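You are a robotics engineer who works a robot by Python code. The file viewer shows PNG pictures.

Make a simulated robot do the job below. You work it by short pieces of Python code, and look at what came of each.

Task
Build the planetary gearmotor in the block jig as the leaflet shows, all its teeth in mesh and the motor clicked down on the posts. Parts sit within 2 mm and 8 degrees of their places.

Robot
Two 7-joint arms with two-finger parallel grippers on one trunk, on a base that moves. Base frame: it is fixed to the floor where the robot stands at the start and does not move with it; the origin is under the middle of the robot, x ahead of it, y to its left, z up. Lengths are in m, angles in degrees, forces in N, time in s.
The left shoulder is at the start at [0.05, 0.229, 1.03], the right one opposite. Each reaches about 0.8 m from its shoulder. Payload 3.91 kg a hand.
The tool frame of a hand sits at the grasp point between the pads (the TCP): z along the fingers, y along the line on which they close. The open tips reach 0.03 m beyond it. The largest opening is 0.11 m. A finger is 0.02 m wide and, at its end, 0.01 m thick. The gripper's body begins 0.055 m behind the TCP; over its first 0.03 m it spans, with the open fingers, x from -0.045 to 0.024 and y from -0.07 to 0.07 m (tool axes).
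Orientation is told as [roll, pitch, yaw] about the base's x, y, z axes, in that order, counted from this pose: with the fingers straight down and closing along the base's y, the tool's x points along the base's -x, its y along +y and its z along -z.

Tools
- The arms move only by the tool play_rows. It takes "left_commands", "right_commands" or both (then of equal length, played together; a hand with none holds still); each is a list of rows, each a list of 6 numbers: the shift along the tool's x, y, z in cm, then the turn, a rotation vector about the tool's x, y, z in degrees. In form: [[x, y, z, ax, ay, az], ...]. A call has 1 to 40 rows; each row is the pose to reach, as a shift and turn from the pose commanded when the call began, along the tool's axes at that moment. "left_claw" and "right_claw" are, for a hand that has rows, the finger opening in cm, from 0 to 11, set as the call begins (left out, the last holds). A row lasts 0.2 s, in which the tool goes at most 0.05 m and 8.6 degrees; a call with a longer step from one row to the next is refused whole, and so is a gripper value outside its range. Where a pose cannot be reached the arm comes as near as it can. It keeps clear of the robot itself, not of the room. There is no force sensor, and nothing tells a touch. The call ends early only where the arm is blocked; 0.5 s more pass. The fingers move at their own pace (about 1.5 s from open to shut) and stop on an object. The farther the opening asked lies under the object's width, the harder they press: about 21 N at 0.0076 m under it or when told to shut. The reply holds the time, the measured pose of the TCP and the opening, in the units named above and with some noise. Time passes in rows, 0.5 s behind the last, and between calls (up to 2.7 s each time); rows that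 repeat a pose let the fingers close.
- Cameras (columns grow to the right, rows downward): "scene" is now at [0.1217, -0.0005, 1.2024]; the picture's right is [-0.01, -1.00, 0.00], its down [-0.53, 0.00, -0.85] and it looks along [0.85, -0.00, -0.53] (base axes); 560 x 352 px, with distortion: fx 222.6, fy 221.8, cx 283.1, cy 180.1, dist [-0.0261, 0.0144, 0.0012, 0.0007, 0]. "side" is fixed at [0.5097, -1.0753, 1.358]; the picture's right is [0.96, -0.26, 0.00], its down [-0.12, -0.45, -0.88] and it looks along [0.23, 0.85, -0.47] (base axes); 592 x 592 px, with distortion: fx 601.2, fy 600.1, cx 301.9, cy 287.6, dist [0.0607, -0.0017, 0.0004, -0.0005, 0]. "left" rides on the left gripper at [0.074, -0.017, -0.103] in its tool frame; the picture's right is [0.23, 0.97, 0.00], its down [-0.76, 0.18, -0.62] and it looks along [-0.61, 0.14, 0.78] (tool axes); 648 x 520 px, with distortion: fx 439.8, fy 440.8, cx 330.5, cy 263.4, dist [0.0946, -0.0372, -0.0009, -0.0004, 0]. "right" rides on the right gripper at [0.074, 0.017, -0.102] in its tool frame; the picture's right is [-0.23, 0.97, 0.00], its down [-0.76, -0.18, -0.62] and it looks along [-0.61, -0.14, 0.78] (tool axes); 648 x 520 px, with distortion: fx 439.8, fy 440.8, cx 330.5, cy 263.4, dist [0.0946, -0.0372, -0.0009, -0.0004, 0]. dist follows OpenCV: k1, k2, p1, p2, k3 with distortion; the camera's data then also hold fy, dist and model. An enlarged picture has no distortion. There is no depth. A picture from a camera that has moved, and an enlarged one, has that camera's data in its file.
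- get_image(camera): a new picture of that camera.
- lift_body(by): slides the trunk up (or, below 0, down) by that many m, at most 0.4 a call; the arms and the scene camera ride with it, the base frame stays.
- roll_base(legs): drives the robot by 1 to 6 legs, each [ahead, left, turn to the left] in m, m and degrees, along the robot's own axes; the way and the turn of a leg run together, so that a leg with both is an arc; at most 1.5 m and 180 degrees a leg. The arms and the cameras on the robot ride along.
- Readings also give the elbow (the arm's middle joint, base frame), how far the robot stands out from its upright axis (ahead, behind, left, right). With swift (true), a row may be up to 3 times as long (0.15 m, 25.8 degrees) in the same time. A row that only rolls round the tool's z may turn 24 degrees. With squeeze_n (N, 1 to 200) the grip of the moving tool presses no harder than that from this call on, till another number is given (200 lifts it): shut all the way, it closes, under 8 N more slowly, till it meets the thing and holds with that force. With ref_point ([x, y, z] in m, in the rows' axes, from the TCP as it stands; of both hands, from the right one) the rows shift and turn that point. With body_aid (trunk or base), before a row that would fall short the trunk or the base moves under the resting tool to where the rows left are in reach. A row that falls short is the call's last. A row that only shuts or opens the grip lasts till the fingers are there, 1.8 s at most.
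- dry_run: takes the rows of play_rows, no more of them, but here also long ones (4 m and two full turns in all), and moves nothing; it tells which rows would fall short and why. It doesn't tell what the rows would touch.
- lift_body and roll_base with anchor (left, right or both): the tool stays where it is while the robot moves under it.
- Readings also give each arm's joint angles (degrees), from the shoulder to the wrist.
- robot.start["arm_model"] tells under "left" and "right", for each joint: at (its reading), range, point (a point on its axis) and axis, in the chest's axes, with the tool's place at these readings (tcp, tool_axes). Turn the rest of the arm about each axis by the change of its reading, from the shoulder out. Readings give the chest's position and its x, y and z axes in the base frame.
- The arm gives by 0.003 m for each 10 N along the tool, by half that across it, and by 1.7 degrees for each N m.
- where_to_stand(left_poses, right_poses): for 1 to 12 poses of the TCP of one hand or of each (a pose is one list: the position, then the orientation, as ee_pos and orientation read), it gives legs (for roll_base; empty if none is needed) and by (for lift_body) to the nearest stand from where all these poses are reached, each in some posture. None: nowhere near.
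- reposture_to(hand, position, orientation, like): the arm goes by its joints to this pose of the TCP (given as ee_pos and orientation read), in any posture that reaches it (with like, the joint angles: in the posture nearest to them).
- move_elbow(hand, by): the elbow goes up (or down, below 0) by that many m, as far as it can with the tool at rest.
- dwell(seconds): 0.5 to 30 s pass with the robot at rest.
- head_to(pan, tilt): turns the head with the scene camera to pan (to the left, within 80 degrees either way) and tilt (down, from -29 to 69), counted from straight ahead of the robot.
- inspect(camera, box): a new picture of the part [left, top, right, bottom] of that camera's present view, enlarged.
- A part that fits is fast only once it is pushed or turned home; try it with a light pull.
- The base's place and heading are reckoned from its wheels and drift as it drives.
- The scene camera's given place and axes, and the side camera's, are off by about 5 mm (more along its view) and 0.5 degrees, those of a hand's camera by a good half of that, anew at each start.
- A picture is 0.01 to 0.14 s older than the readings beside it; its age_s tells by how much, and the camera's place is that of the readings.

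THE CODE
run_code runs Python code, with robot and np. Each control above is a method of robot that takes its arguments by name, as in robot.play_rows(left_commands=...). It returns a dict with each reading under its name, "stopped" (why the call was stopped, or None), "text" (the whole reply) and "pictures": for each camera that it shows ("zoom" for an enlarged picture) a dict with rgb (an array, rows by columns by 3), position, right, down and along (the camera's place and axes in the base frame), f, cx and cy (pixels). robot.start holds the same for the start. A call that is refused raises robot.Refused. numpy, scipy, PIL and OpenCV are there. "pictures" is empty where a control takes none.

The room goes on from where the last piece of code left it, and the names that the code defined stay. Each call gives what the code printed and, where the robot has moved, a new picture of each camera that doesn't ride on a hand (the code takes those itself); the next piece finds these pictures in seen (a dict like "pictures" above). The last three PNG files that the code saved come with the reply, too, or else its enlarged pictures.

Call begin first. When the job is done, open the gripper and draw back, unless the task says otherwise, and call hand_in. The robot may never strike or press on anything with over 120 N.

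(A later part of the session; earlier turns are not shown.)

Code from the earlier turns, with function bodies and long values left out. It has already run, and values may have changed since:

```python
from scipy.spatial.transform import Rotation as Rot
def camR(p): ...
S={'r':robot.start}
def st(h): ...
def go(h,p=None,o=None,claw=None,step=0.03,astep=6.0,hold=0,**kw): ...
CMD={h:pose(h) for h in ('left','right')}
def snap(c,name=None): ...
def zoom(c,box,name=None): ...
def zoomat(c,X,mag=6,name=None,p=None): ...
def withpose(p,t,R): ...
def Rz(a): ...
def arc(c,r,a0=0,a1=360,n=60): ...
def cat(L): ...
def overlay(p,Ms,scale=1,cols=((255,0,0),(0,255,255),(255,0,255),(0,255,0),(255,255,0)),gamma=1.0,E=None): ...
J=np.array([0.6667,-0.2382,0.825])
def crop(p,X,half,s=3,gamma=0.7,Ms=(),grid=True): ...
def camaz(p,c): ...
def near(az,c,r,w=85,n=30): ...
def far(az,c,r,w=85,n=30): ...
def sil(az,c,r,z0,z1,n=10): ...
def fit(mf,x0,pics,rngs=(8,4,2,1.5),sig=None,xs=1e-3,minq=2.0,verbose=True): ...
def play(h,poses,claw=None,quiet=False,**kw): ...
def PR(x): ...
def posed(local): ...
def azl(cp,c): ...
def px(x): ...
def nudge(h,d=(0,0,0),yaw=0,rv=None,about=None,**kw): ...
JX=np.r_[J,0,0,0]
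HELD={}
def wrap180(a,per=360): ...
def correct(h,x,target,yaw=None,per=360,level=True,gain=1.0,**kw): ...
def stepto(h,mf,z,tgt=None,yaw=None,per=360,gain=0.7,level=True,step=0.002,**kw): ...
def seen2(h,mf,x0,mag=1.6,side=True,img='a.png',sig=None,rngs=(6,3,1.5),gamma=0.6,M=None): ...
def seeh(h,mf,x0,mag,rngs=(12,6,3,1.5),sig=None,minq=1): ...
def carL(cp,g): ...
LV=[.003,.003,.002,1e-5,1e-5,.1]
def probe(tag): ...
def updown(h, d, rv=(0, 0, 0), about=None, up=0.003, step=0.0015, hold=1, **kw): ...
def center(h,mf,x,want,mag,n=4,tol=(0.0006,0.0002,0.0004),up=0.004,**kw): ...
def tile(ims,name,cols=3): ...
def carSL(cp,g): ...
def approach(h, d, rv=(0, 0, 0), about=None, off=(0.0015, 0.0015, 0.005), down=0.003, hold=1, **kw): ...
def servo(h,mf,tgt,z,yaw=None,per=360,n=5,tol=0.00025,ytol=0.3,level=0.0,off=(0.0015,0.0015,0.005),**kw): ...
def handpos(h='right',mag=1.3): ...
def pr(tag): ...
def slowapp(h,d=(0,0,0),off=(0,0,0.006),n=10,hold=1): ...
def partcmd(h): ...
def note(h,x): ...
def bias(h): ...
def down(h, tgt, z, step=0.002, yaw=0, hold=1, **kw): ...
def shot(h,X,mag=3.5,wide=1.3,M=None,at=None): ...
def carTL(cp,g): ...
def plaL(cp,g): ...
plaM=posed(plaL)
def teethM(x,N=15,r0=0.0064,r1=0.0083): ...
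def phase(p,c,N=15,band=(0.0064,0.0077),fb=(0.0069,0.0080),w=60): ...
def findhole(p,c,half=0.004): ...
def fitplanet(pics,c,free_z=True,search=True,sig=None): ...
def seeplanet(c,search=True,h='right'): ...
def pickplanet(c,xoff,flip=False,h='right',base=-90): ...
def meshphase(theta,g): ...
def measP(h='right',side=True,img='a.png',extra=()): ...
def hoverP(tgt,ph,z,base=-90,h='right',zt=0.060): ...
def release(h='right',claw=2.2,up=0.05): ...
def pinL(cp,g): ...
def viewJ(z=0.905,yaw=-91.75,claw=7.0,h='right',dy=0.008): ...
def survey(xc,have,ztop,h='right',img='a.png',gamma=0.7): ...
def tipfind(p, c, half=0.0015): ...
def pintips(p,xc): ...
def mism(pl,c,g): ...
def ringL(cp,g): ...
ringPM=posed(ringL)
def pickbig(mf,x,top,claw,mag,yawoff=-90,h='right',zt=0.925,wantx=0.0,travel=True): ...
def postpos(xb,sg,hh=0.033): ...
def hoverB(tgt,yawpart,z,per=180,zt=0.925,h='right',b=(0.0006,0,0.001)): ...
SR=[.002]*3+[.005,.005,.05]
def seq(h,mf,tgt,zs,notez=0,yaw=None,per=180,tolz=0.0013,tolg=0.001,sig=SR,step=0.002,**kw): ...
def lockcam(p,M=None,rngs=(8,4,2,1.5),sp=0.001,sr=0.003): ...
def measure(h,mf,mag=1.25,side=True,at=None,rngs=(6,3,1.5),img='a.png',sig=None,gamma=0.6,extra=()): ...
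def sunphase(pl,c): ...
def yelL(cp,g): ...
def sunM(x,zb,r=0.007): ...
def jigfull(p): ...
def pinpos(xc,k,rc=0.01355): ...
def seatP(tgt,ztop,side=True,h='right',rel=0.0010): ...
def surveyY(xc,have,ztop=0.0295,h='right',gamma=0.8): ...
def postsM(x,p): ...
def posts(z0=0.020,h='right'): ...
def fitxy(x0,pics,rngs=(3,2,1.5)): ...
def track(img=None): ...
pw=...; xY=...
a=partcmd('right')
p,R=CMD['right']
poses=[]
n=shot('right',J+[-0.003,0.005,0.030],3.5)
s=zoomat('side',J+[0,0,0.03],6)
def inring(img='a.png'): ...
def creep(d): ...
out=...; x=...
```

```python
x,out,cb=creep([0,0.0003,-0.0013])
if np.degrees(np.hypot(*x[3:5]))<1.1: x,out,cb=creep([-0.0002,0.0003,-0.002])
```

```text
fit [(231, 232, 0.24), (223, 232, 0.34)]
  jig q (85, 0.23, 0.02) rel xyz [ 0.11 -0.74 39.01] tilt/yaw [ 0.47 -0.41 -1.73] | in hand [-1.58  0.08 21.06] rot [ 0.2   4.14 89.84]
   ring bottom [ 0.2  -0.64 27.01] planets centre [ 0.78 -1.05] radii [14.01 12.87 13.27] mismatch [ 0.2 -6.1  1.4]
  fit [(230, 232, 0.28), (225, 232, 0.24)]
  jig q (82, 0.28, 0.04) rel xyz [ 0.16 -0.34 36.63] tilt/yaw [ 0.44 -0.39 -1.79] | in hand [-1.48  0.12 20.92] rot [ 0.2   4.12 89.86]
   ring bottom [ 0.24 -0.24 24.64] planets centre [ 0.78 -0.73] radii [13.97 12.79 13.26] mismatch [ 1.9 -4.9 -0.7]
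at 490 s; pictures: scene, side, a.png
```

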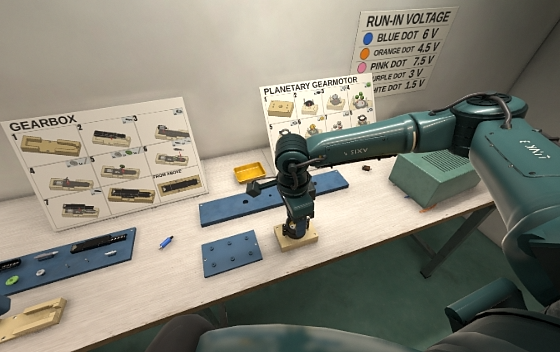

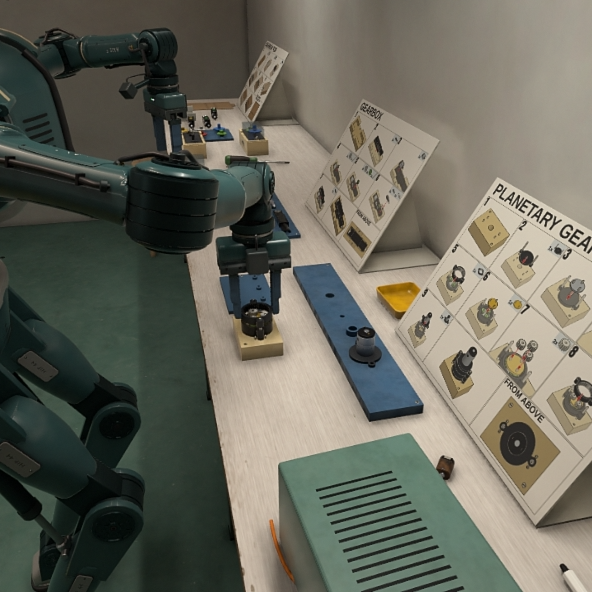

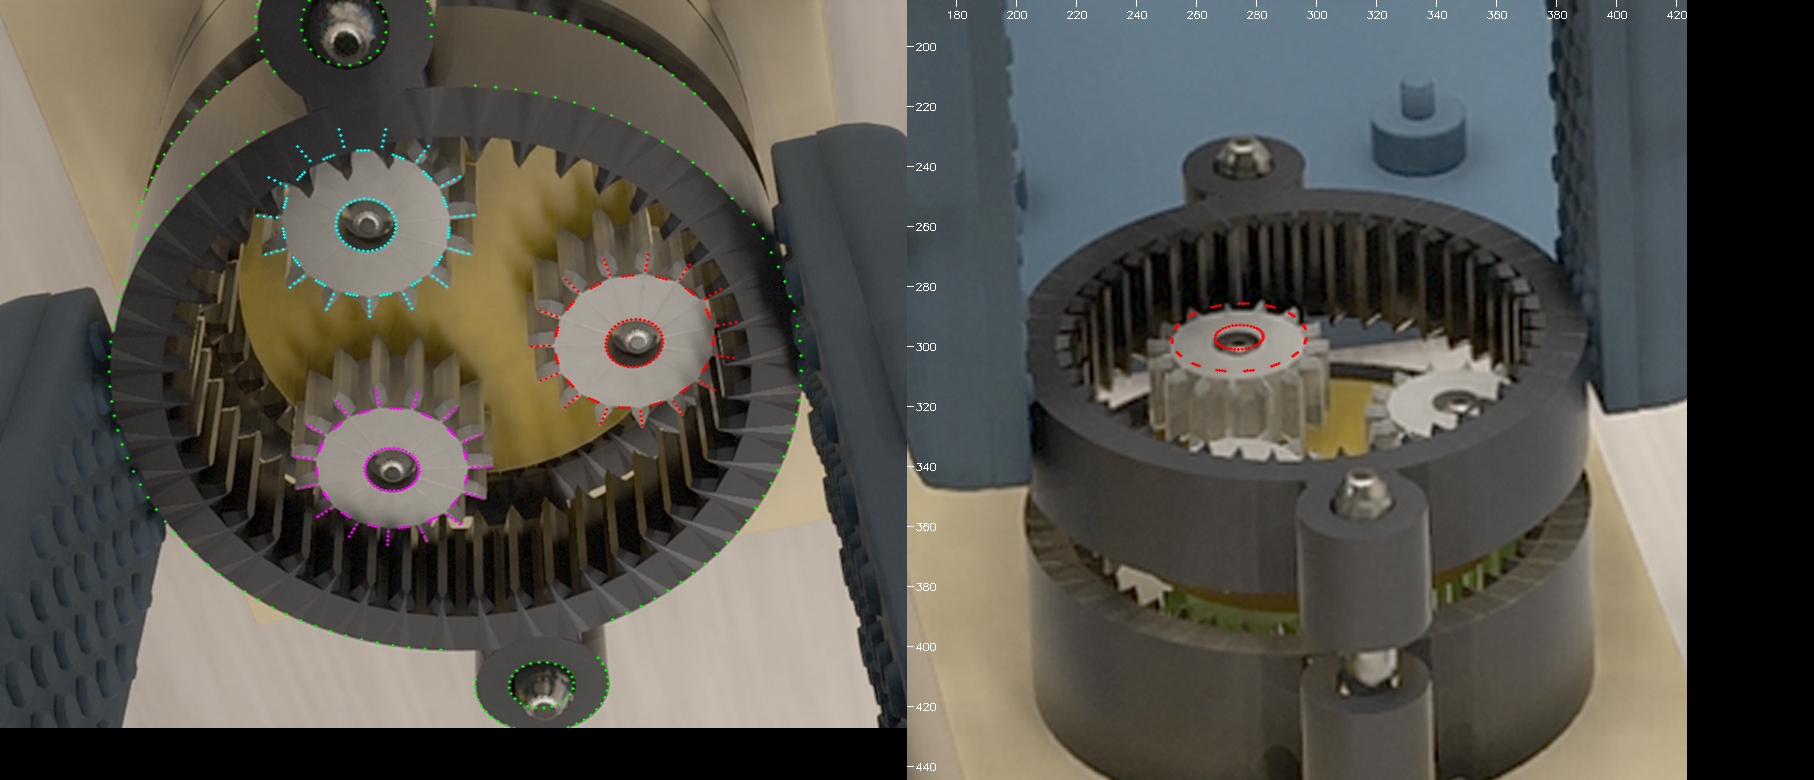

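```python
x,out,cb=creep([0,0,-0.003])
if np.degrees(np.hypot(*x[3:5]))<1.1:
    x,out,cb=creep([0,0,J[2]+0.0308-x[2]])
if np.degrees(np.hypot(*x[3:5]))<1.1 and x[2]-J[2]<0.0316:
    pw.update(out); release(claw=6.4); viewJ(z=0.922)
    x0=x.copy(); x0[2]=J[2]+0.0304; x0[3:5]=0
    xR2=seen2('right',ringPM,x0,img=None,rngs=(4,2,1.5))
    xY[:2]=np.mean([out[k][:2] for k in range(3)],0)
    xY,pw,Q=surveyY(xY,[0,1,2],gamma=0.6); print('mismatch',mism(pw,xR2,np.degrees(xR2[5])))
    CS=(xY[:3]+xR2[:3])/2; SIG2,v=sunphase(pw,CS); print('pinion phase',SIG2,v)
```

```text
fit [(231, 232, 0.31), (224, 232, 0.19)]
  jig q (101, 0.2, 0.24) rel xyz [ 0.78 -0.6  33.21] tilt/yaw [ 0.41 -0.29 -1.75] | in hand [-1.5   0.16 20.86] rot [ 0.12  4.24 89.8 ]
   ring bottom [ 0.84 -0.52 21.21] planets centre [ 0.96 -0.74] radii [13.43 13.26 13.31] mismatch [ 3.6 -2.  -2.3]
  fit [(227, 232, 0.36), (224, 232, 0.2)]
  jig q (113, 0.23, 0.05) rel xyz [ 0.72 -0.71 31.12] tilt/yaw [ 0.41 -0.35 -1.78] | in hand [-1.57  0.12 21.01] rot [ 0.19  4.12 89.79]
   ring bottom [ 0.79 -0.63 19.12] planets centre [ 0.95 -0.88] radii [13.5  13.23 13.32] mismatch [ 3.3 -2.2 -1.8]
  fit [(222, 232, 0.27), (222, 232, 0.25)]
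  jig q (186, 0.11, 0.42) rel xyz [ 0.58 -0.99 30.45] tilt/yaw [-0.1  -0.07 -1.92] []
 planet 0 xyz [14.01 -4.6  29.63] tilt/yaw [-0.13 -0.05 -2.  ] [-2.  -1.6  3.7]
 planet 1 xyz [-3.36 11.26 29.61] tilt/yaw [ 0.01 -0.02 -9.5 ] [-9.5 -8.6  3.8]
 planet 2 xyz [ -7.88 -11.62  29.63] tilt/yaw [-0.28  0.08 11.25] [11.2 11.   3.4]
 pins [[14.01, -4.6], [-3.36, 11.26], [-7.88, -11.62]] radii [13.4131 13.6024 13.2945] carrier xyz [ 0.93 -1.65 21.35] tilt/yaw [  0.     0.   -11.93]
mismatch [np.float64(0.3), np.float64(-2.0), np.float64(1.3)]
pinion phase -6.398393762534017 [  1.3 -14.9  -6.5]
at 498 s; pictures: scene, side, a.png
```

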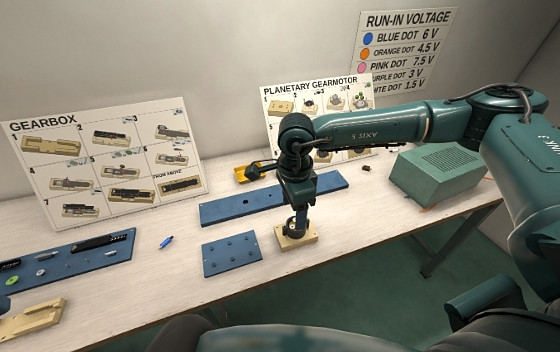

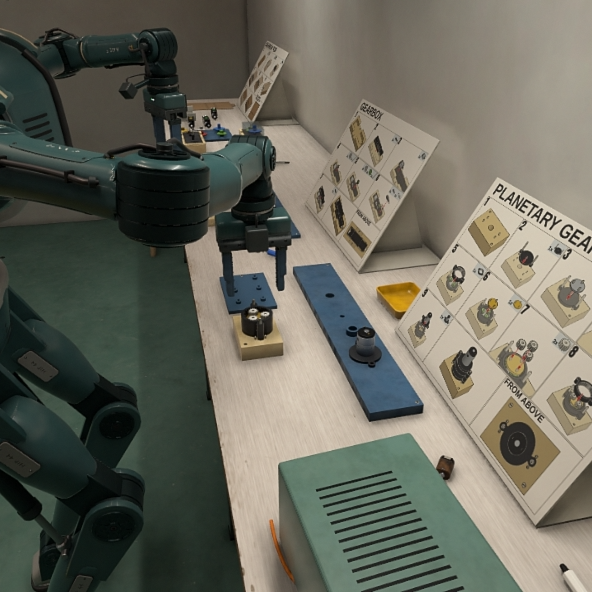

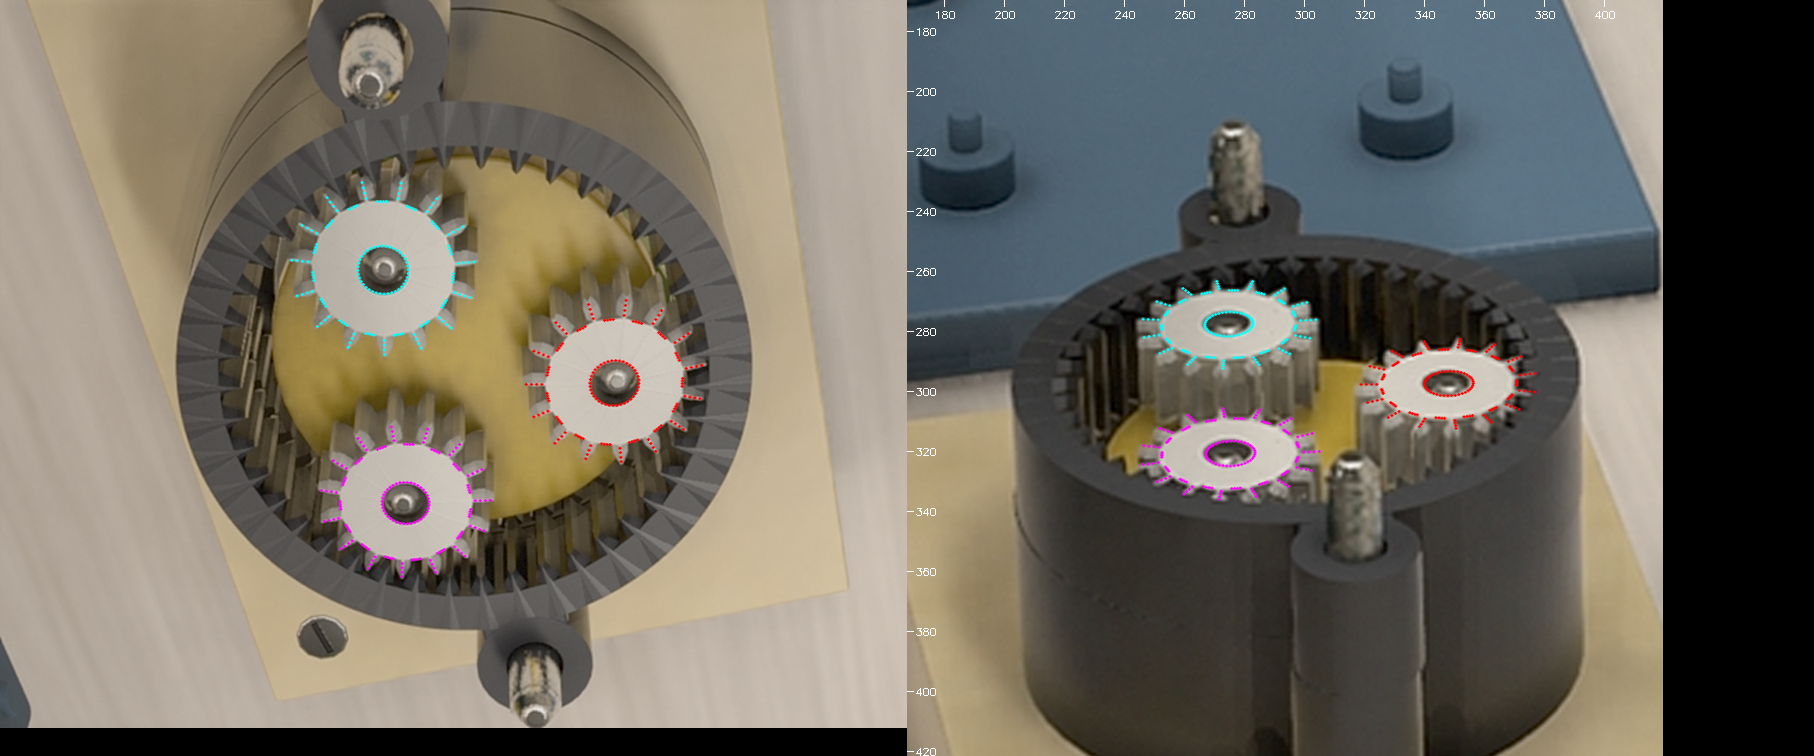

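```python
def postsM(x,p):
    L=[]
    for sg in (1,-1):
        c=np.r_[x[:2],0]+Rz(np.degrees(x[2]))@[0,sg*0.03115,0]
        L+=[sil(camaz(p,c),c,0.00245,J[2]+0.0315,J[2]+0.036,14),arc([c[0],c[1],J[2]+0.0391],0.00095,n=12)]
    return cat(L)
def state(img='a.png',h='right'):
    n=shot(h,J+[0,0,0.030],2.3); s=zoomat('side',J+[0,0,0.028],6)
    xr=fit(ringPM,np.r_[xR2[:3],0,0,xR2[5]],[n,s],rngs=(5,3,1.5),sig=SR,minq=1,verbose=False)
    xp=fit(postsM,[xr[0],xr[1],xr[5]],[n,s],rngs=(4,2,1.5),sig=[.001,.001,.02],minq=1,verbose=False)
    xb=fit(baseE,np.r_[xp[:2],xp[2]],[n,s],rngs=(3,2,1.5),sig=[.001,.001,.02],minq=1,verbose=False)
    out={}
    for k in range(3): out[k]=fitplanet([n,s],pw[k][:3],sig=[.001,.001,.001,.01,.01,1e-6])
    Q=np.array([out[k][:2] for k in range(3)])
    print('ring',px(xr-JX),'| posts',np.round((xp[:2]-J[:2])*1000,2),round(np.degrees(xp[2]),2),'| plate',np.round((xb[:2]-J[:2])*1000,2),round(np.degrees(xb[2]),2))
    print('planets centre',np.round((Q.mean(0)-J[:2])*1000,2),'radii from posts',np.round(np.linalg.norm(Q-xp[:2],axis=1)*1000,2),'z',[round((out[k][2]-J[2])*1000,2) for k in range(3)],'ring mismatch',np.array(mism(out,xr,np.degrees(xr[5]))),'pinion',sunphase(out,xp))
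    Ms=lambda p:[cat([plaM(out[k],p) for k in range(3)]),postsM(xp,p),baseE(xb,p)]
    if img: tile([overlay(n,Ms(n),1.4,gamma=0.6),crop(s,J+[0,0,0.02],0.045,3,0.6,Ms(s))],img)
    pw.update(out); return xr,xp,out
def baseE(x,p):
    c=np.r_[x[:2],J[2]+0.0002]; az=camaz(p,c); yaw=np.degrees(x[2]); sg=90 if np.sin(np.radians(az))>0 else -90
    e=c+Rz(yaw+sg)@[0.03115,0,0]
    return cat([arc(c,0.026,yaw+sg+25,yaw+sg+60,16),arc(c,0.026,yaw+sg-60,yaw+sg-25,16),arc(e,0.00575,yaw+sg-60,yaw+sg+60,14)])
xR2,xP,pw_=state()
```

```text
ring xyz [ 0.65 -1.06 30.47] tilt/yaw [-0.08 -0.01 -1.84] | posts [ 0.27 -1.4 ] -1.71 | plate [ 0.08 -0.81] -3.07
planets centre [ 0.88 -1.63] radii from posts [14.05 13.2  13.1 ] z [np.float64(29.61), np.float64(29.58), np.float64(29.62)] ring mismatch [ 0.5 -1.4 -0.3] pinion (np.float64(3.234780955907128), array([ 3.2, 10.4, -3.6]))
at 498 s; pictures: a.png
```

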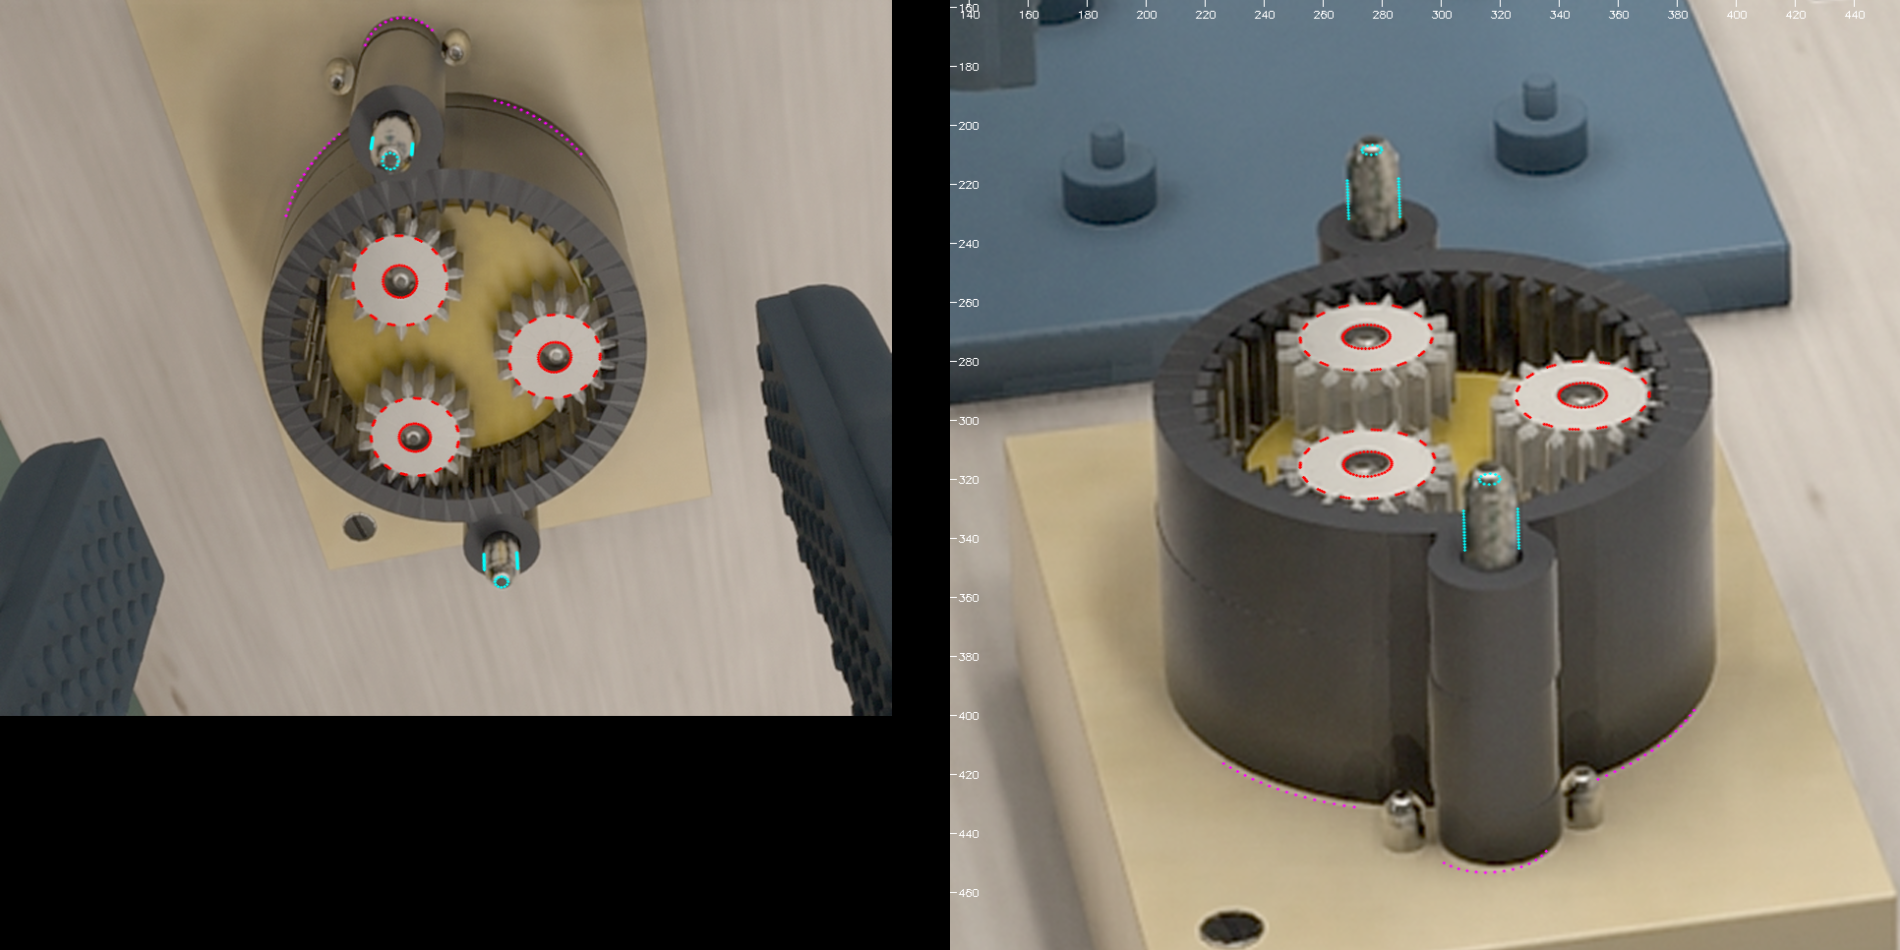

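```python
xr,xp,out=state('a.png')
s=zoomat('side',[0.819,-0.3425,0.84],6)
sc=snap('scene')
tile([overlay(s,[],1.5,gamma=0.7),overlay(sc,[],1.6,gamma=0.8)],'b.png')
st('right')
```

```text
ring xyz [ 0.65 -1.06 30.47] tilt/yaw [-0.09 -0.01 -1.84] | posts [ 0.27 -1.41] -1.7 | plate [ 0.09 -0.81] -3.04
planets centre [ 0.88 -1.63] radii from posts [14.05 13.2  13.09] z [np.float64(29.61), np.float64(29.59), np.float64(29.62)] ring mismatch [ 0.6 -1.4 -0.3] pinion (np.float64(3.2532705297204596), array([ 3.2, 10.3, -3.6]))
right t=497.5 [ 0.6674 -0.2301  0.9226] [0.3, 0.0, -91.7] w 0.0699 err mm [0.7 0.1 0.6]
at 498 s; pictures: a.png, b.png
```

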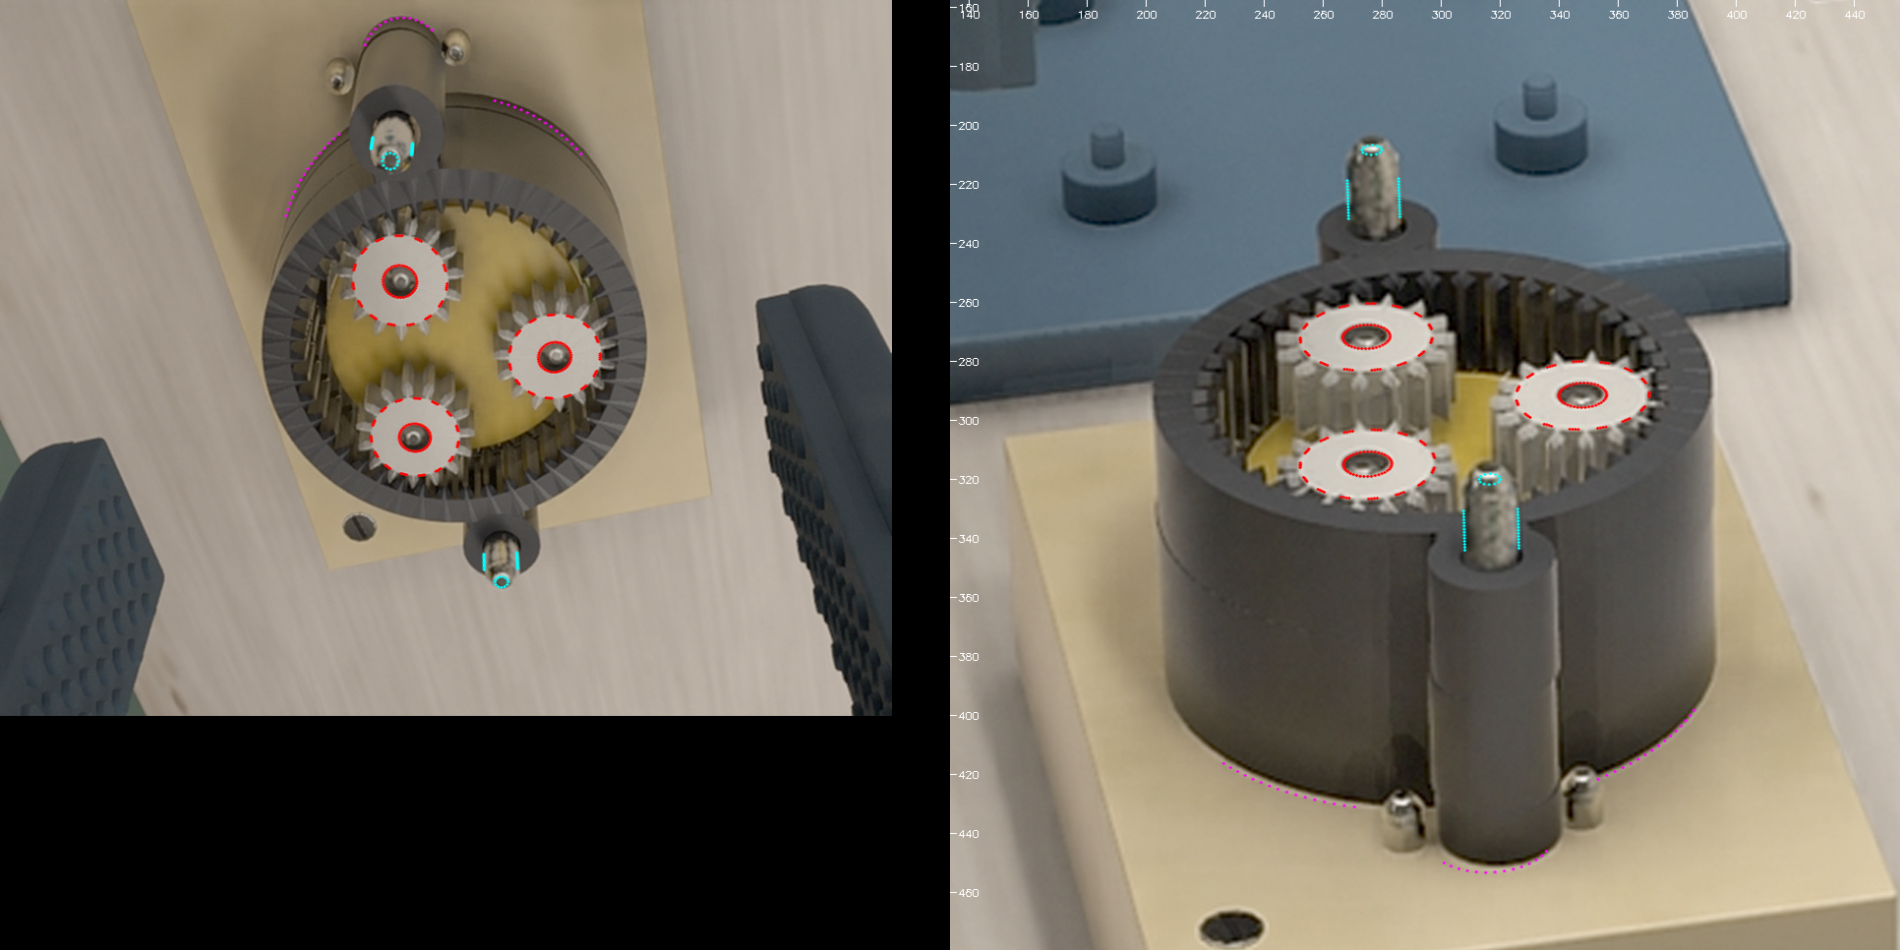

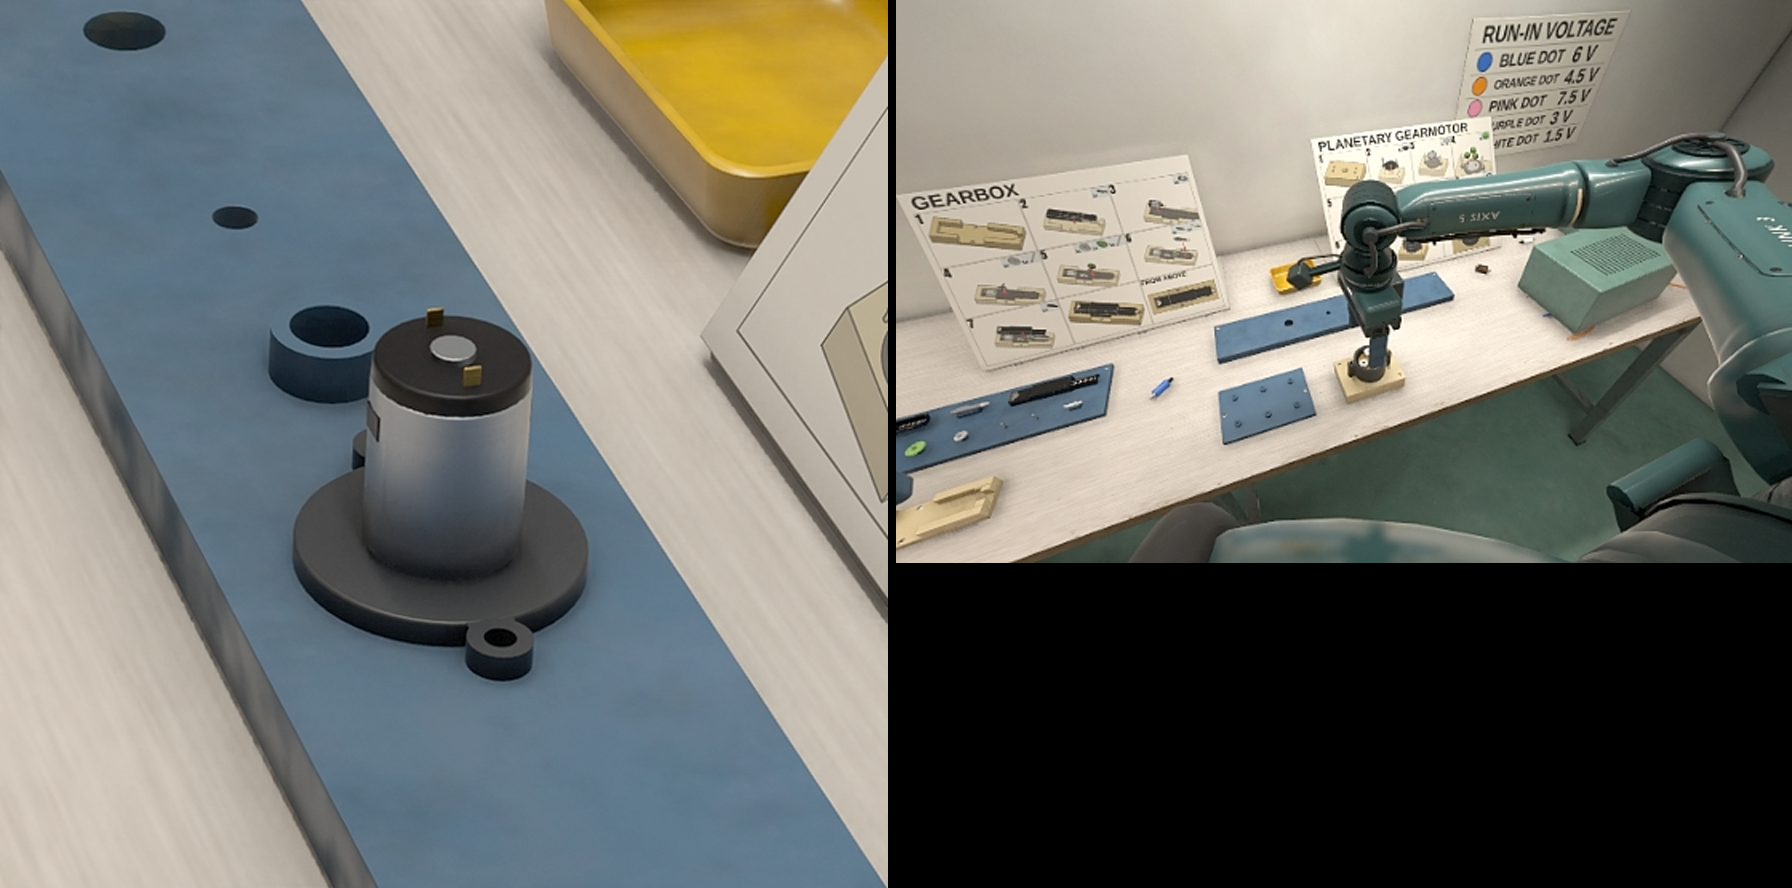

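```python
h='right'
go(h,[J[0],J[1]+0.008,0.94],quiet=True)
go(h,[0.819,-0.3425,0.94],[0,0,-91.75],claw=5.0,quiet=True)
go(h,[0.819,-0.3425,0.905],step=0.012,hold=1)
MP=dict(ro=0.026,de=0.03115,re=0.00575,rh=0.00278,H=0.005,rc=0.014,hc=0.039,dz=0.0)
def motL(cp,g):
    P=dict(MP); P.update(dict(zip(['ro','de','rh','H','rc','hc','dz'],g))); o=np.zeros(3); az=azl(cp,o); a=90 if cp[1]>0 else -90
    L=[arc(o,P['ro'],a+20,a+75,20),arc(o,P['ro'],a-75,a-20,20),arc(o-[0,0,P['H']],P['ro'],a+25,a+55,12),arc(o-[0,0,P['H']],P['ro'],a-55,a-25,12)]
    e=np.array([0,np.sign(a)*P['de'],-P['dz']]); L+=[arc(e,P['rh'],n=24),arc(e,P['re'],a-110,a+110,28)]
    L+=[far(az,[0,0,P['hc']],P['rc']-0.0003,80,30),sil(az,o,P['rc'],0.006,0.03,14)]
    return cat(L)
motM=posed(motL)
xM=np.array([0.819,-0.3425,0.8198,0,0,np.radians(-1.75)])
z=zoomat(h,xM[:3]+[0,0,0.015],2.2); s=zoomat('side',xM[:3]+[0,0,0.018],6)
tile([overlay(z,[motM(xM,z)],1.5,gamma=0.6),crop(s,xM[:3]+[0,0,0.018],0.045,3,0.6,[motM(xM,s)])],'a.png')
zM,sM=z,s
```

```text
right t=501.5 [ 0.82   -0.3429  0.9071] [0.1, 0.0, -91.7] w 0.0499 err mm [ 1.  -0.4  2.1]
at 502 s; pictures: scene, side, a.png
```

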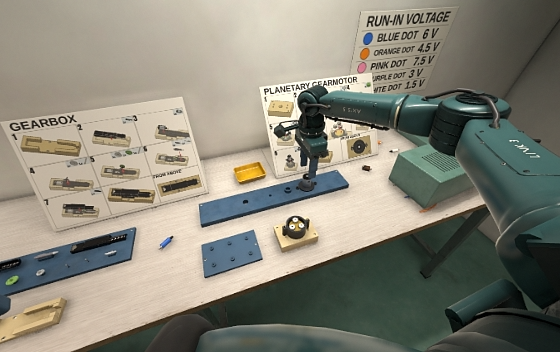

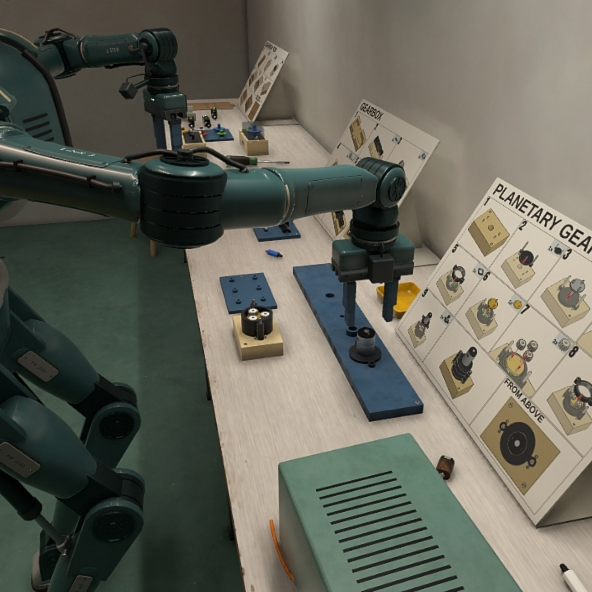

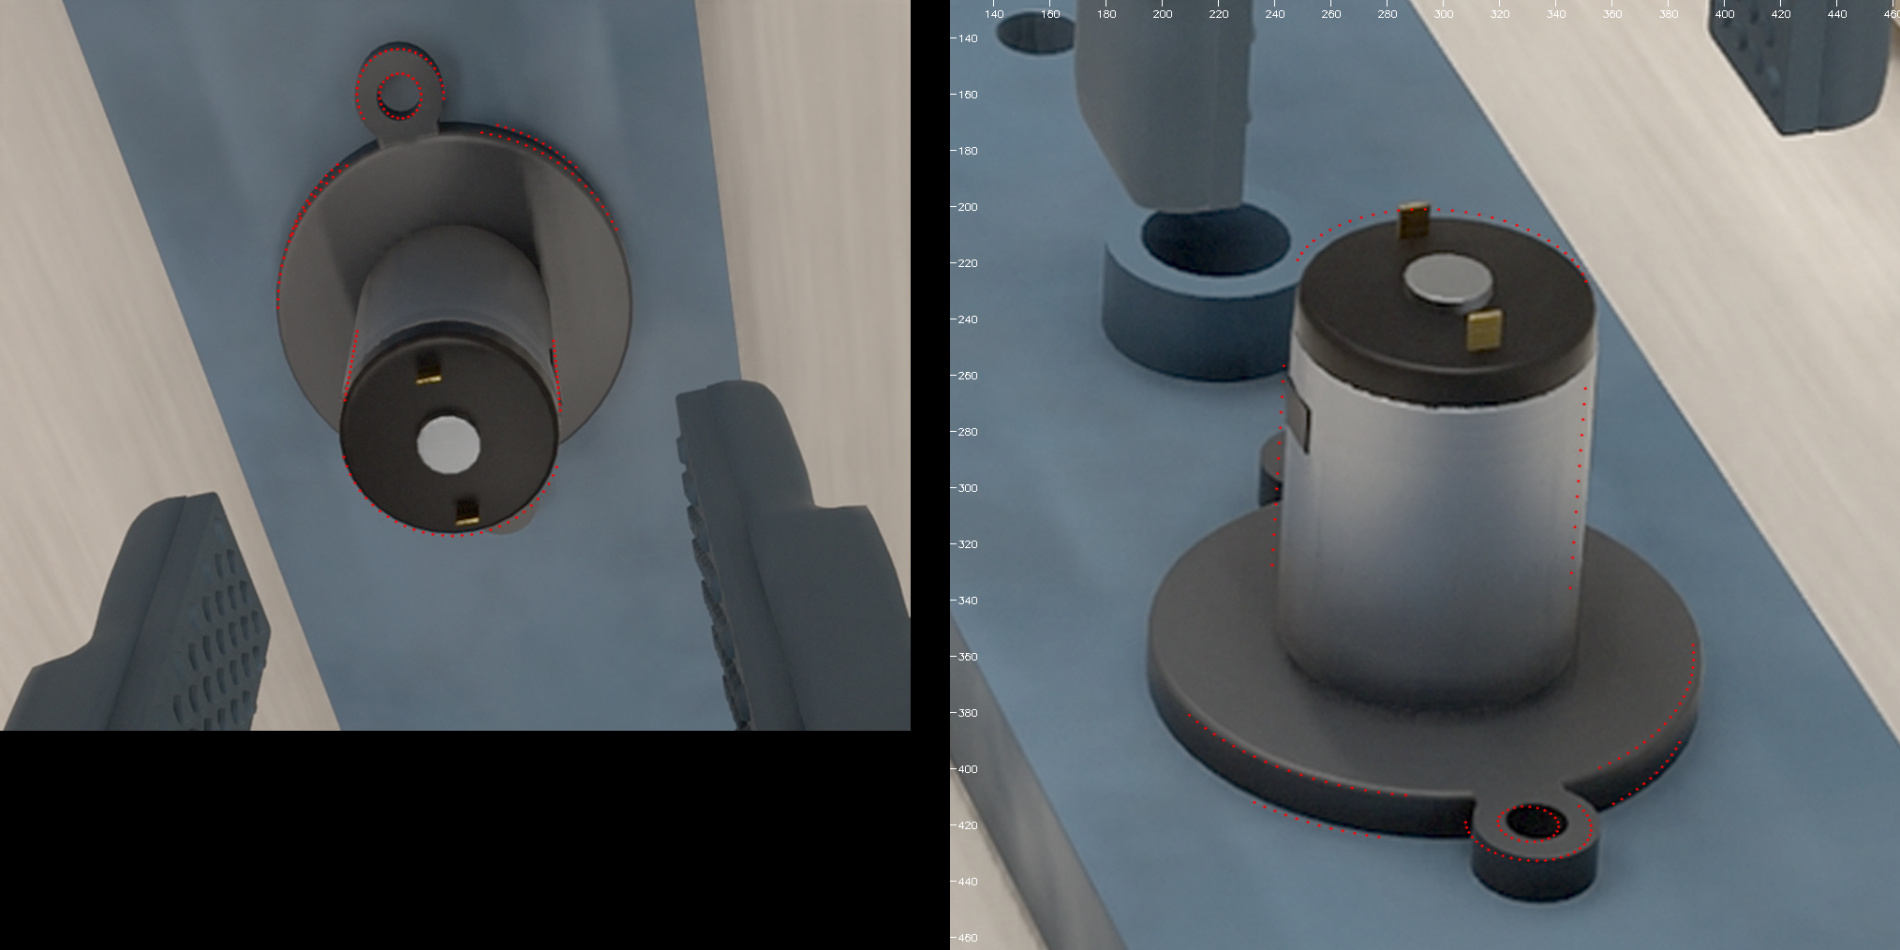

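```python
g0=[0.026,0.03115,0.00278,0.005,0.014,0.038]
x=fit(motM,np.r_[xM,g0],[zM],rngs=(6,3,1.5),sig=[.002,.002,.002,1e-5,1e-5,.05,1e-4,1e-4,3e-4,5e-4,5e-4,.002],minq=1); print(px(x),x[6:]*1000)
x2=fit(motM,np.r_[xM,g0],[sM],rngs=(6,3,1.5),sig=[.002,.002,.0001,1e-5,1e-5,.05,1e-4,1e-4,3e-4,5e-4,5e-4,.002],minq=1); print(px(x2),x2[6:]*1000)
tile([overlay(zM,[motM(x,zM)],1.5,gamma=0.6),crop(sM,xM[:3]+[0,0,0.018],0.045,3,0.6,[motM(x2,sM)])],'a.png')
z1=zoom('side',[400,300,510,410]); z2=zoom('side',[465,375,575,505])
tile([overlay(z1,[],1.5),overlay(z2,[],1.5)],'b.png')
```

```text
fit [(171, 174, 0.38)]
xyz [ 819.35 -340.35  827.05] tilt/yaw [ 0.    0.   -2.82] [25.0798 31.148   2.3094  7.4385 13.8013 35.0356]
  fit [(173, 174, 0.15)]
xyz [ 819.7  -342.77  819.8 ] tilt/yaw [-0.   -0.   -1.39] [26.114  30.7731  2.7735  4.6855 14.1203 37.9744]
at 502 s; pictures: a.png, b.png
```

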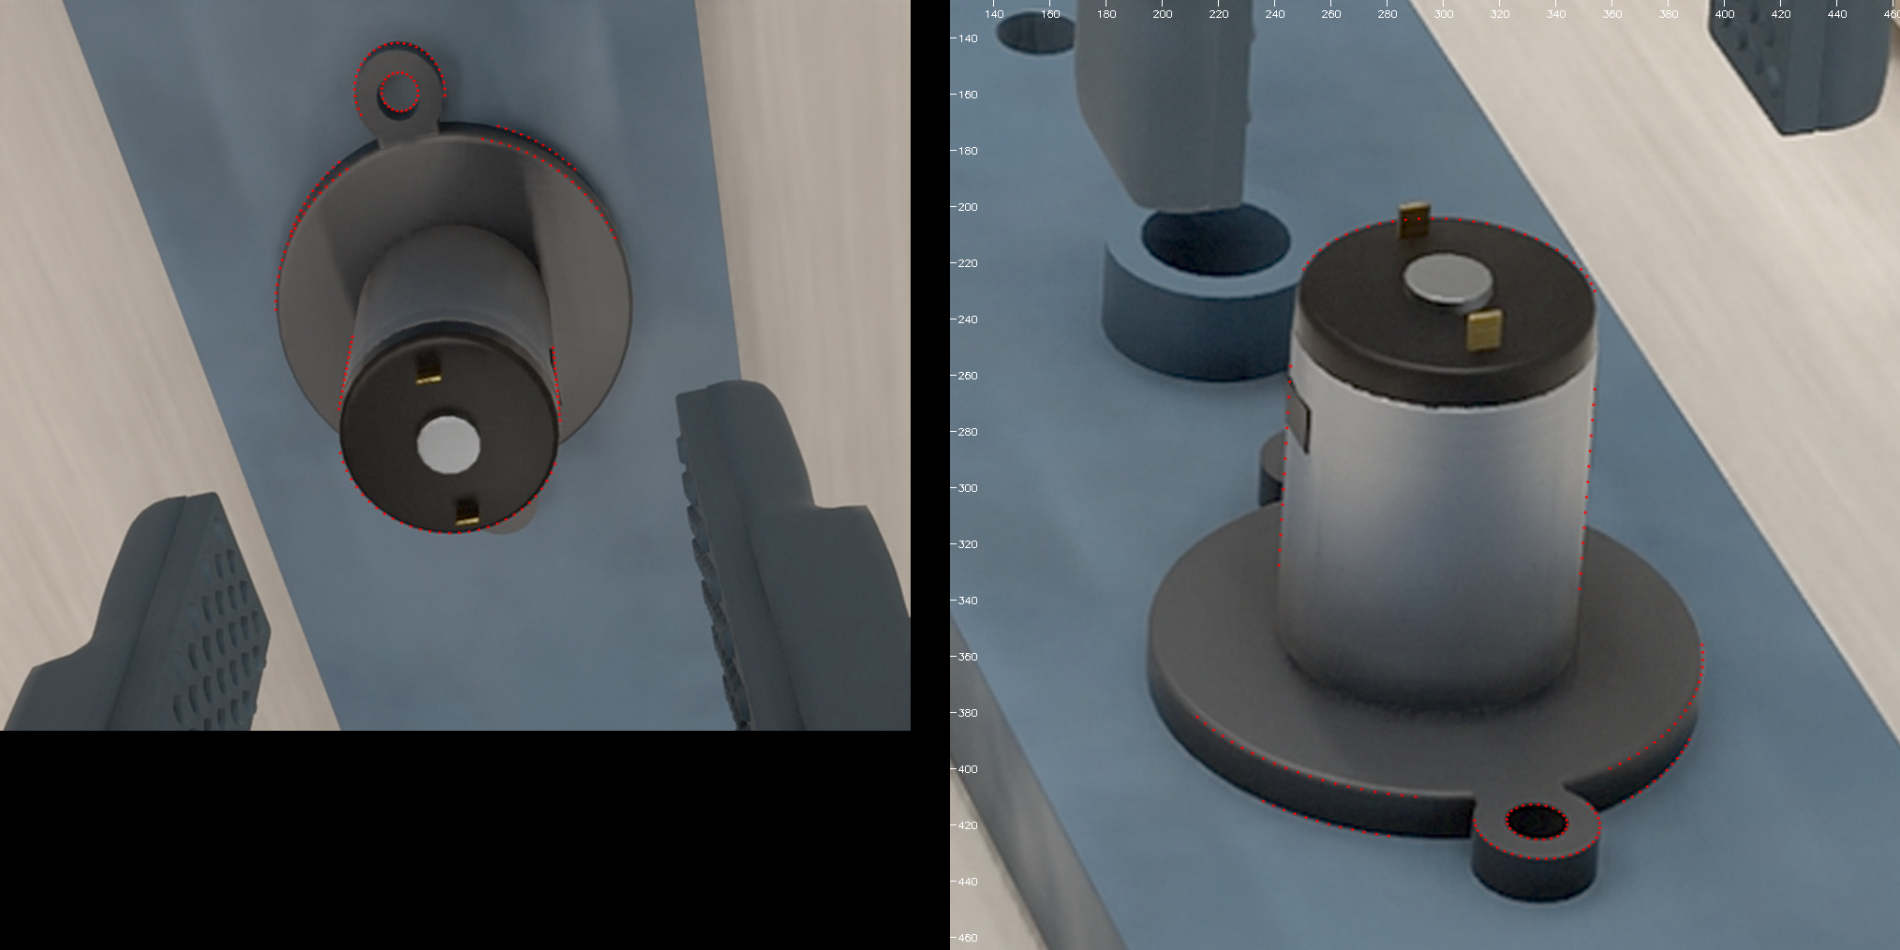

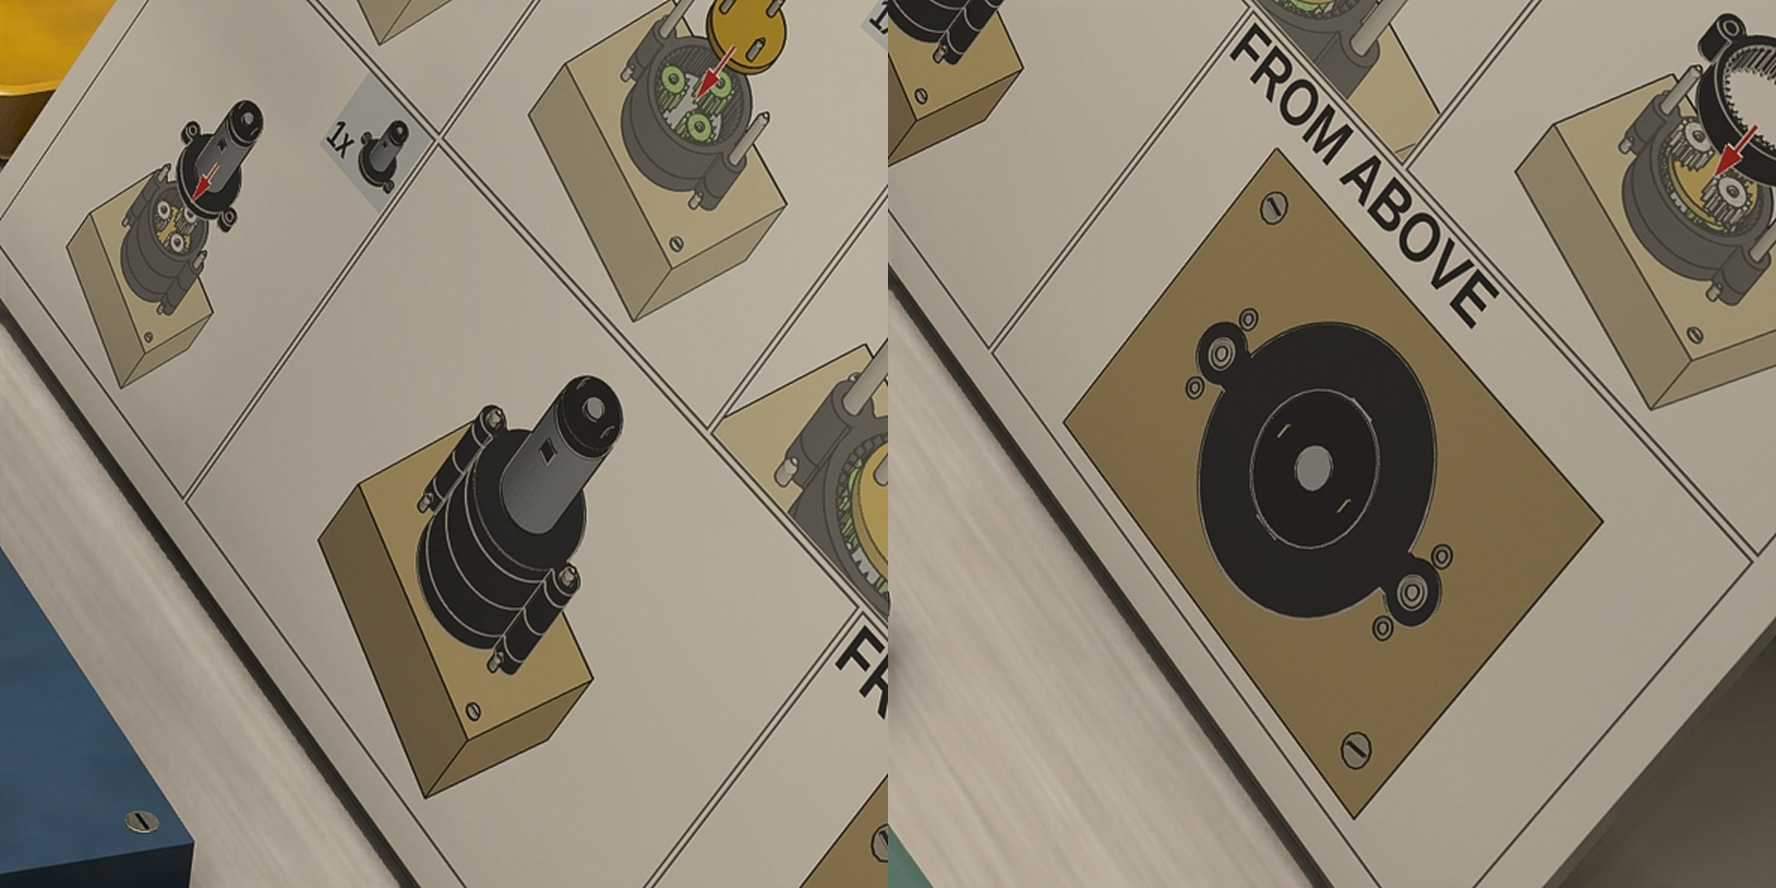

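```python
MP=dict(ro=0.026,de=0.03115,re=0.00575,rh=0.00278,H=0.005,rc=0.014,hc=0.038,rb=0.004,hb=0.0392)
MK=['hc','rb','hb','H','rc']
def motL(cp,g):
    P=dict(MP); P.update(dict(zip(MK,g))); o=np.zeros(3); az=azl(cp,o); a=90 if cp[1]>0 else -90; b=np.array([0,0,-P['H']])
    L=[arc(o-[0,0,0.0003],P['ro'],az+82,az+112,14),arc(o-[0,0,0.0003],P['ro'],az-112,az-82,14),arc(b+[0,0,0.0003],P['ro'],a+22,a+55,14),arc(b+[0,0,0.0003],P['ro'],a-55,a-22,14)]
    e=np.array([0,np.sign(a)*P['de'],0]); ae=azl(cp,e)
    L+=[far(ae,e,P['rh'],70,14),near(ae,e+b,P['re'],70,20),arc(e,P['re'],ae+88,ae+115,6),arc(e,P['re'],ae-115,ae-88,6)]
    L+=[far(az,[0,0,P['hc']-0.0003],P['rc']-0.0001,75,26),sil(az,o,P['rc'],0.004,0.024,14),far(az,[0,0,P['hb']],P['rb'],100,20)]
    return cat(L)
motM=posed(motL)
g0=[MP[k] for k in MK]
x2=fit(motM,np.r_[xM,g0],[sM],rngs=(6,3,1.5),sig=[.002,.002,.00001,1e-5,1e-5,.05,2e-3,5e-4,2e-3,5e-4,5e-4],minq=1); print(px(x2),x2[6:]*1000)
MP.update(dict(zip(MK,x2[6:])))
x=fit(motM,xM,[zM],rngs=(6,3,1.5),sig=LV,minq=1); print(px(x),x[6:]*1000)
tile([overlay(zM,[motM(x,zM)],1.5,gamma=0.6),crop(sM,xM[:3]+[0,0,0.018],0.045,3,0.6,[motM(x2,sM)])],'a.png')
```

```text
fit [(176, 176, 0.19)]
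xyz [ 819.84 -342.39  819.8 ] tilt/yaw [-0.  -0.  -1.6] [37.8851  3.9765 39.908   5.3117 14.1399]
  fit [(176, 176, 0.39)]
xyz [ 818.63 -342.63  819.64] tilt/yaw [-0.    0.   -1.73] []
at 502 s; pictures: a.png
```

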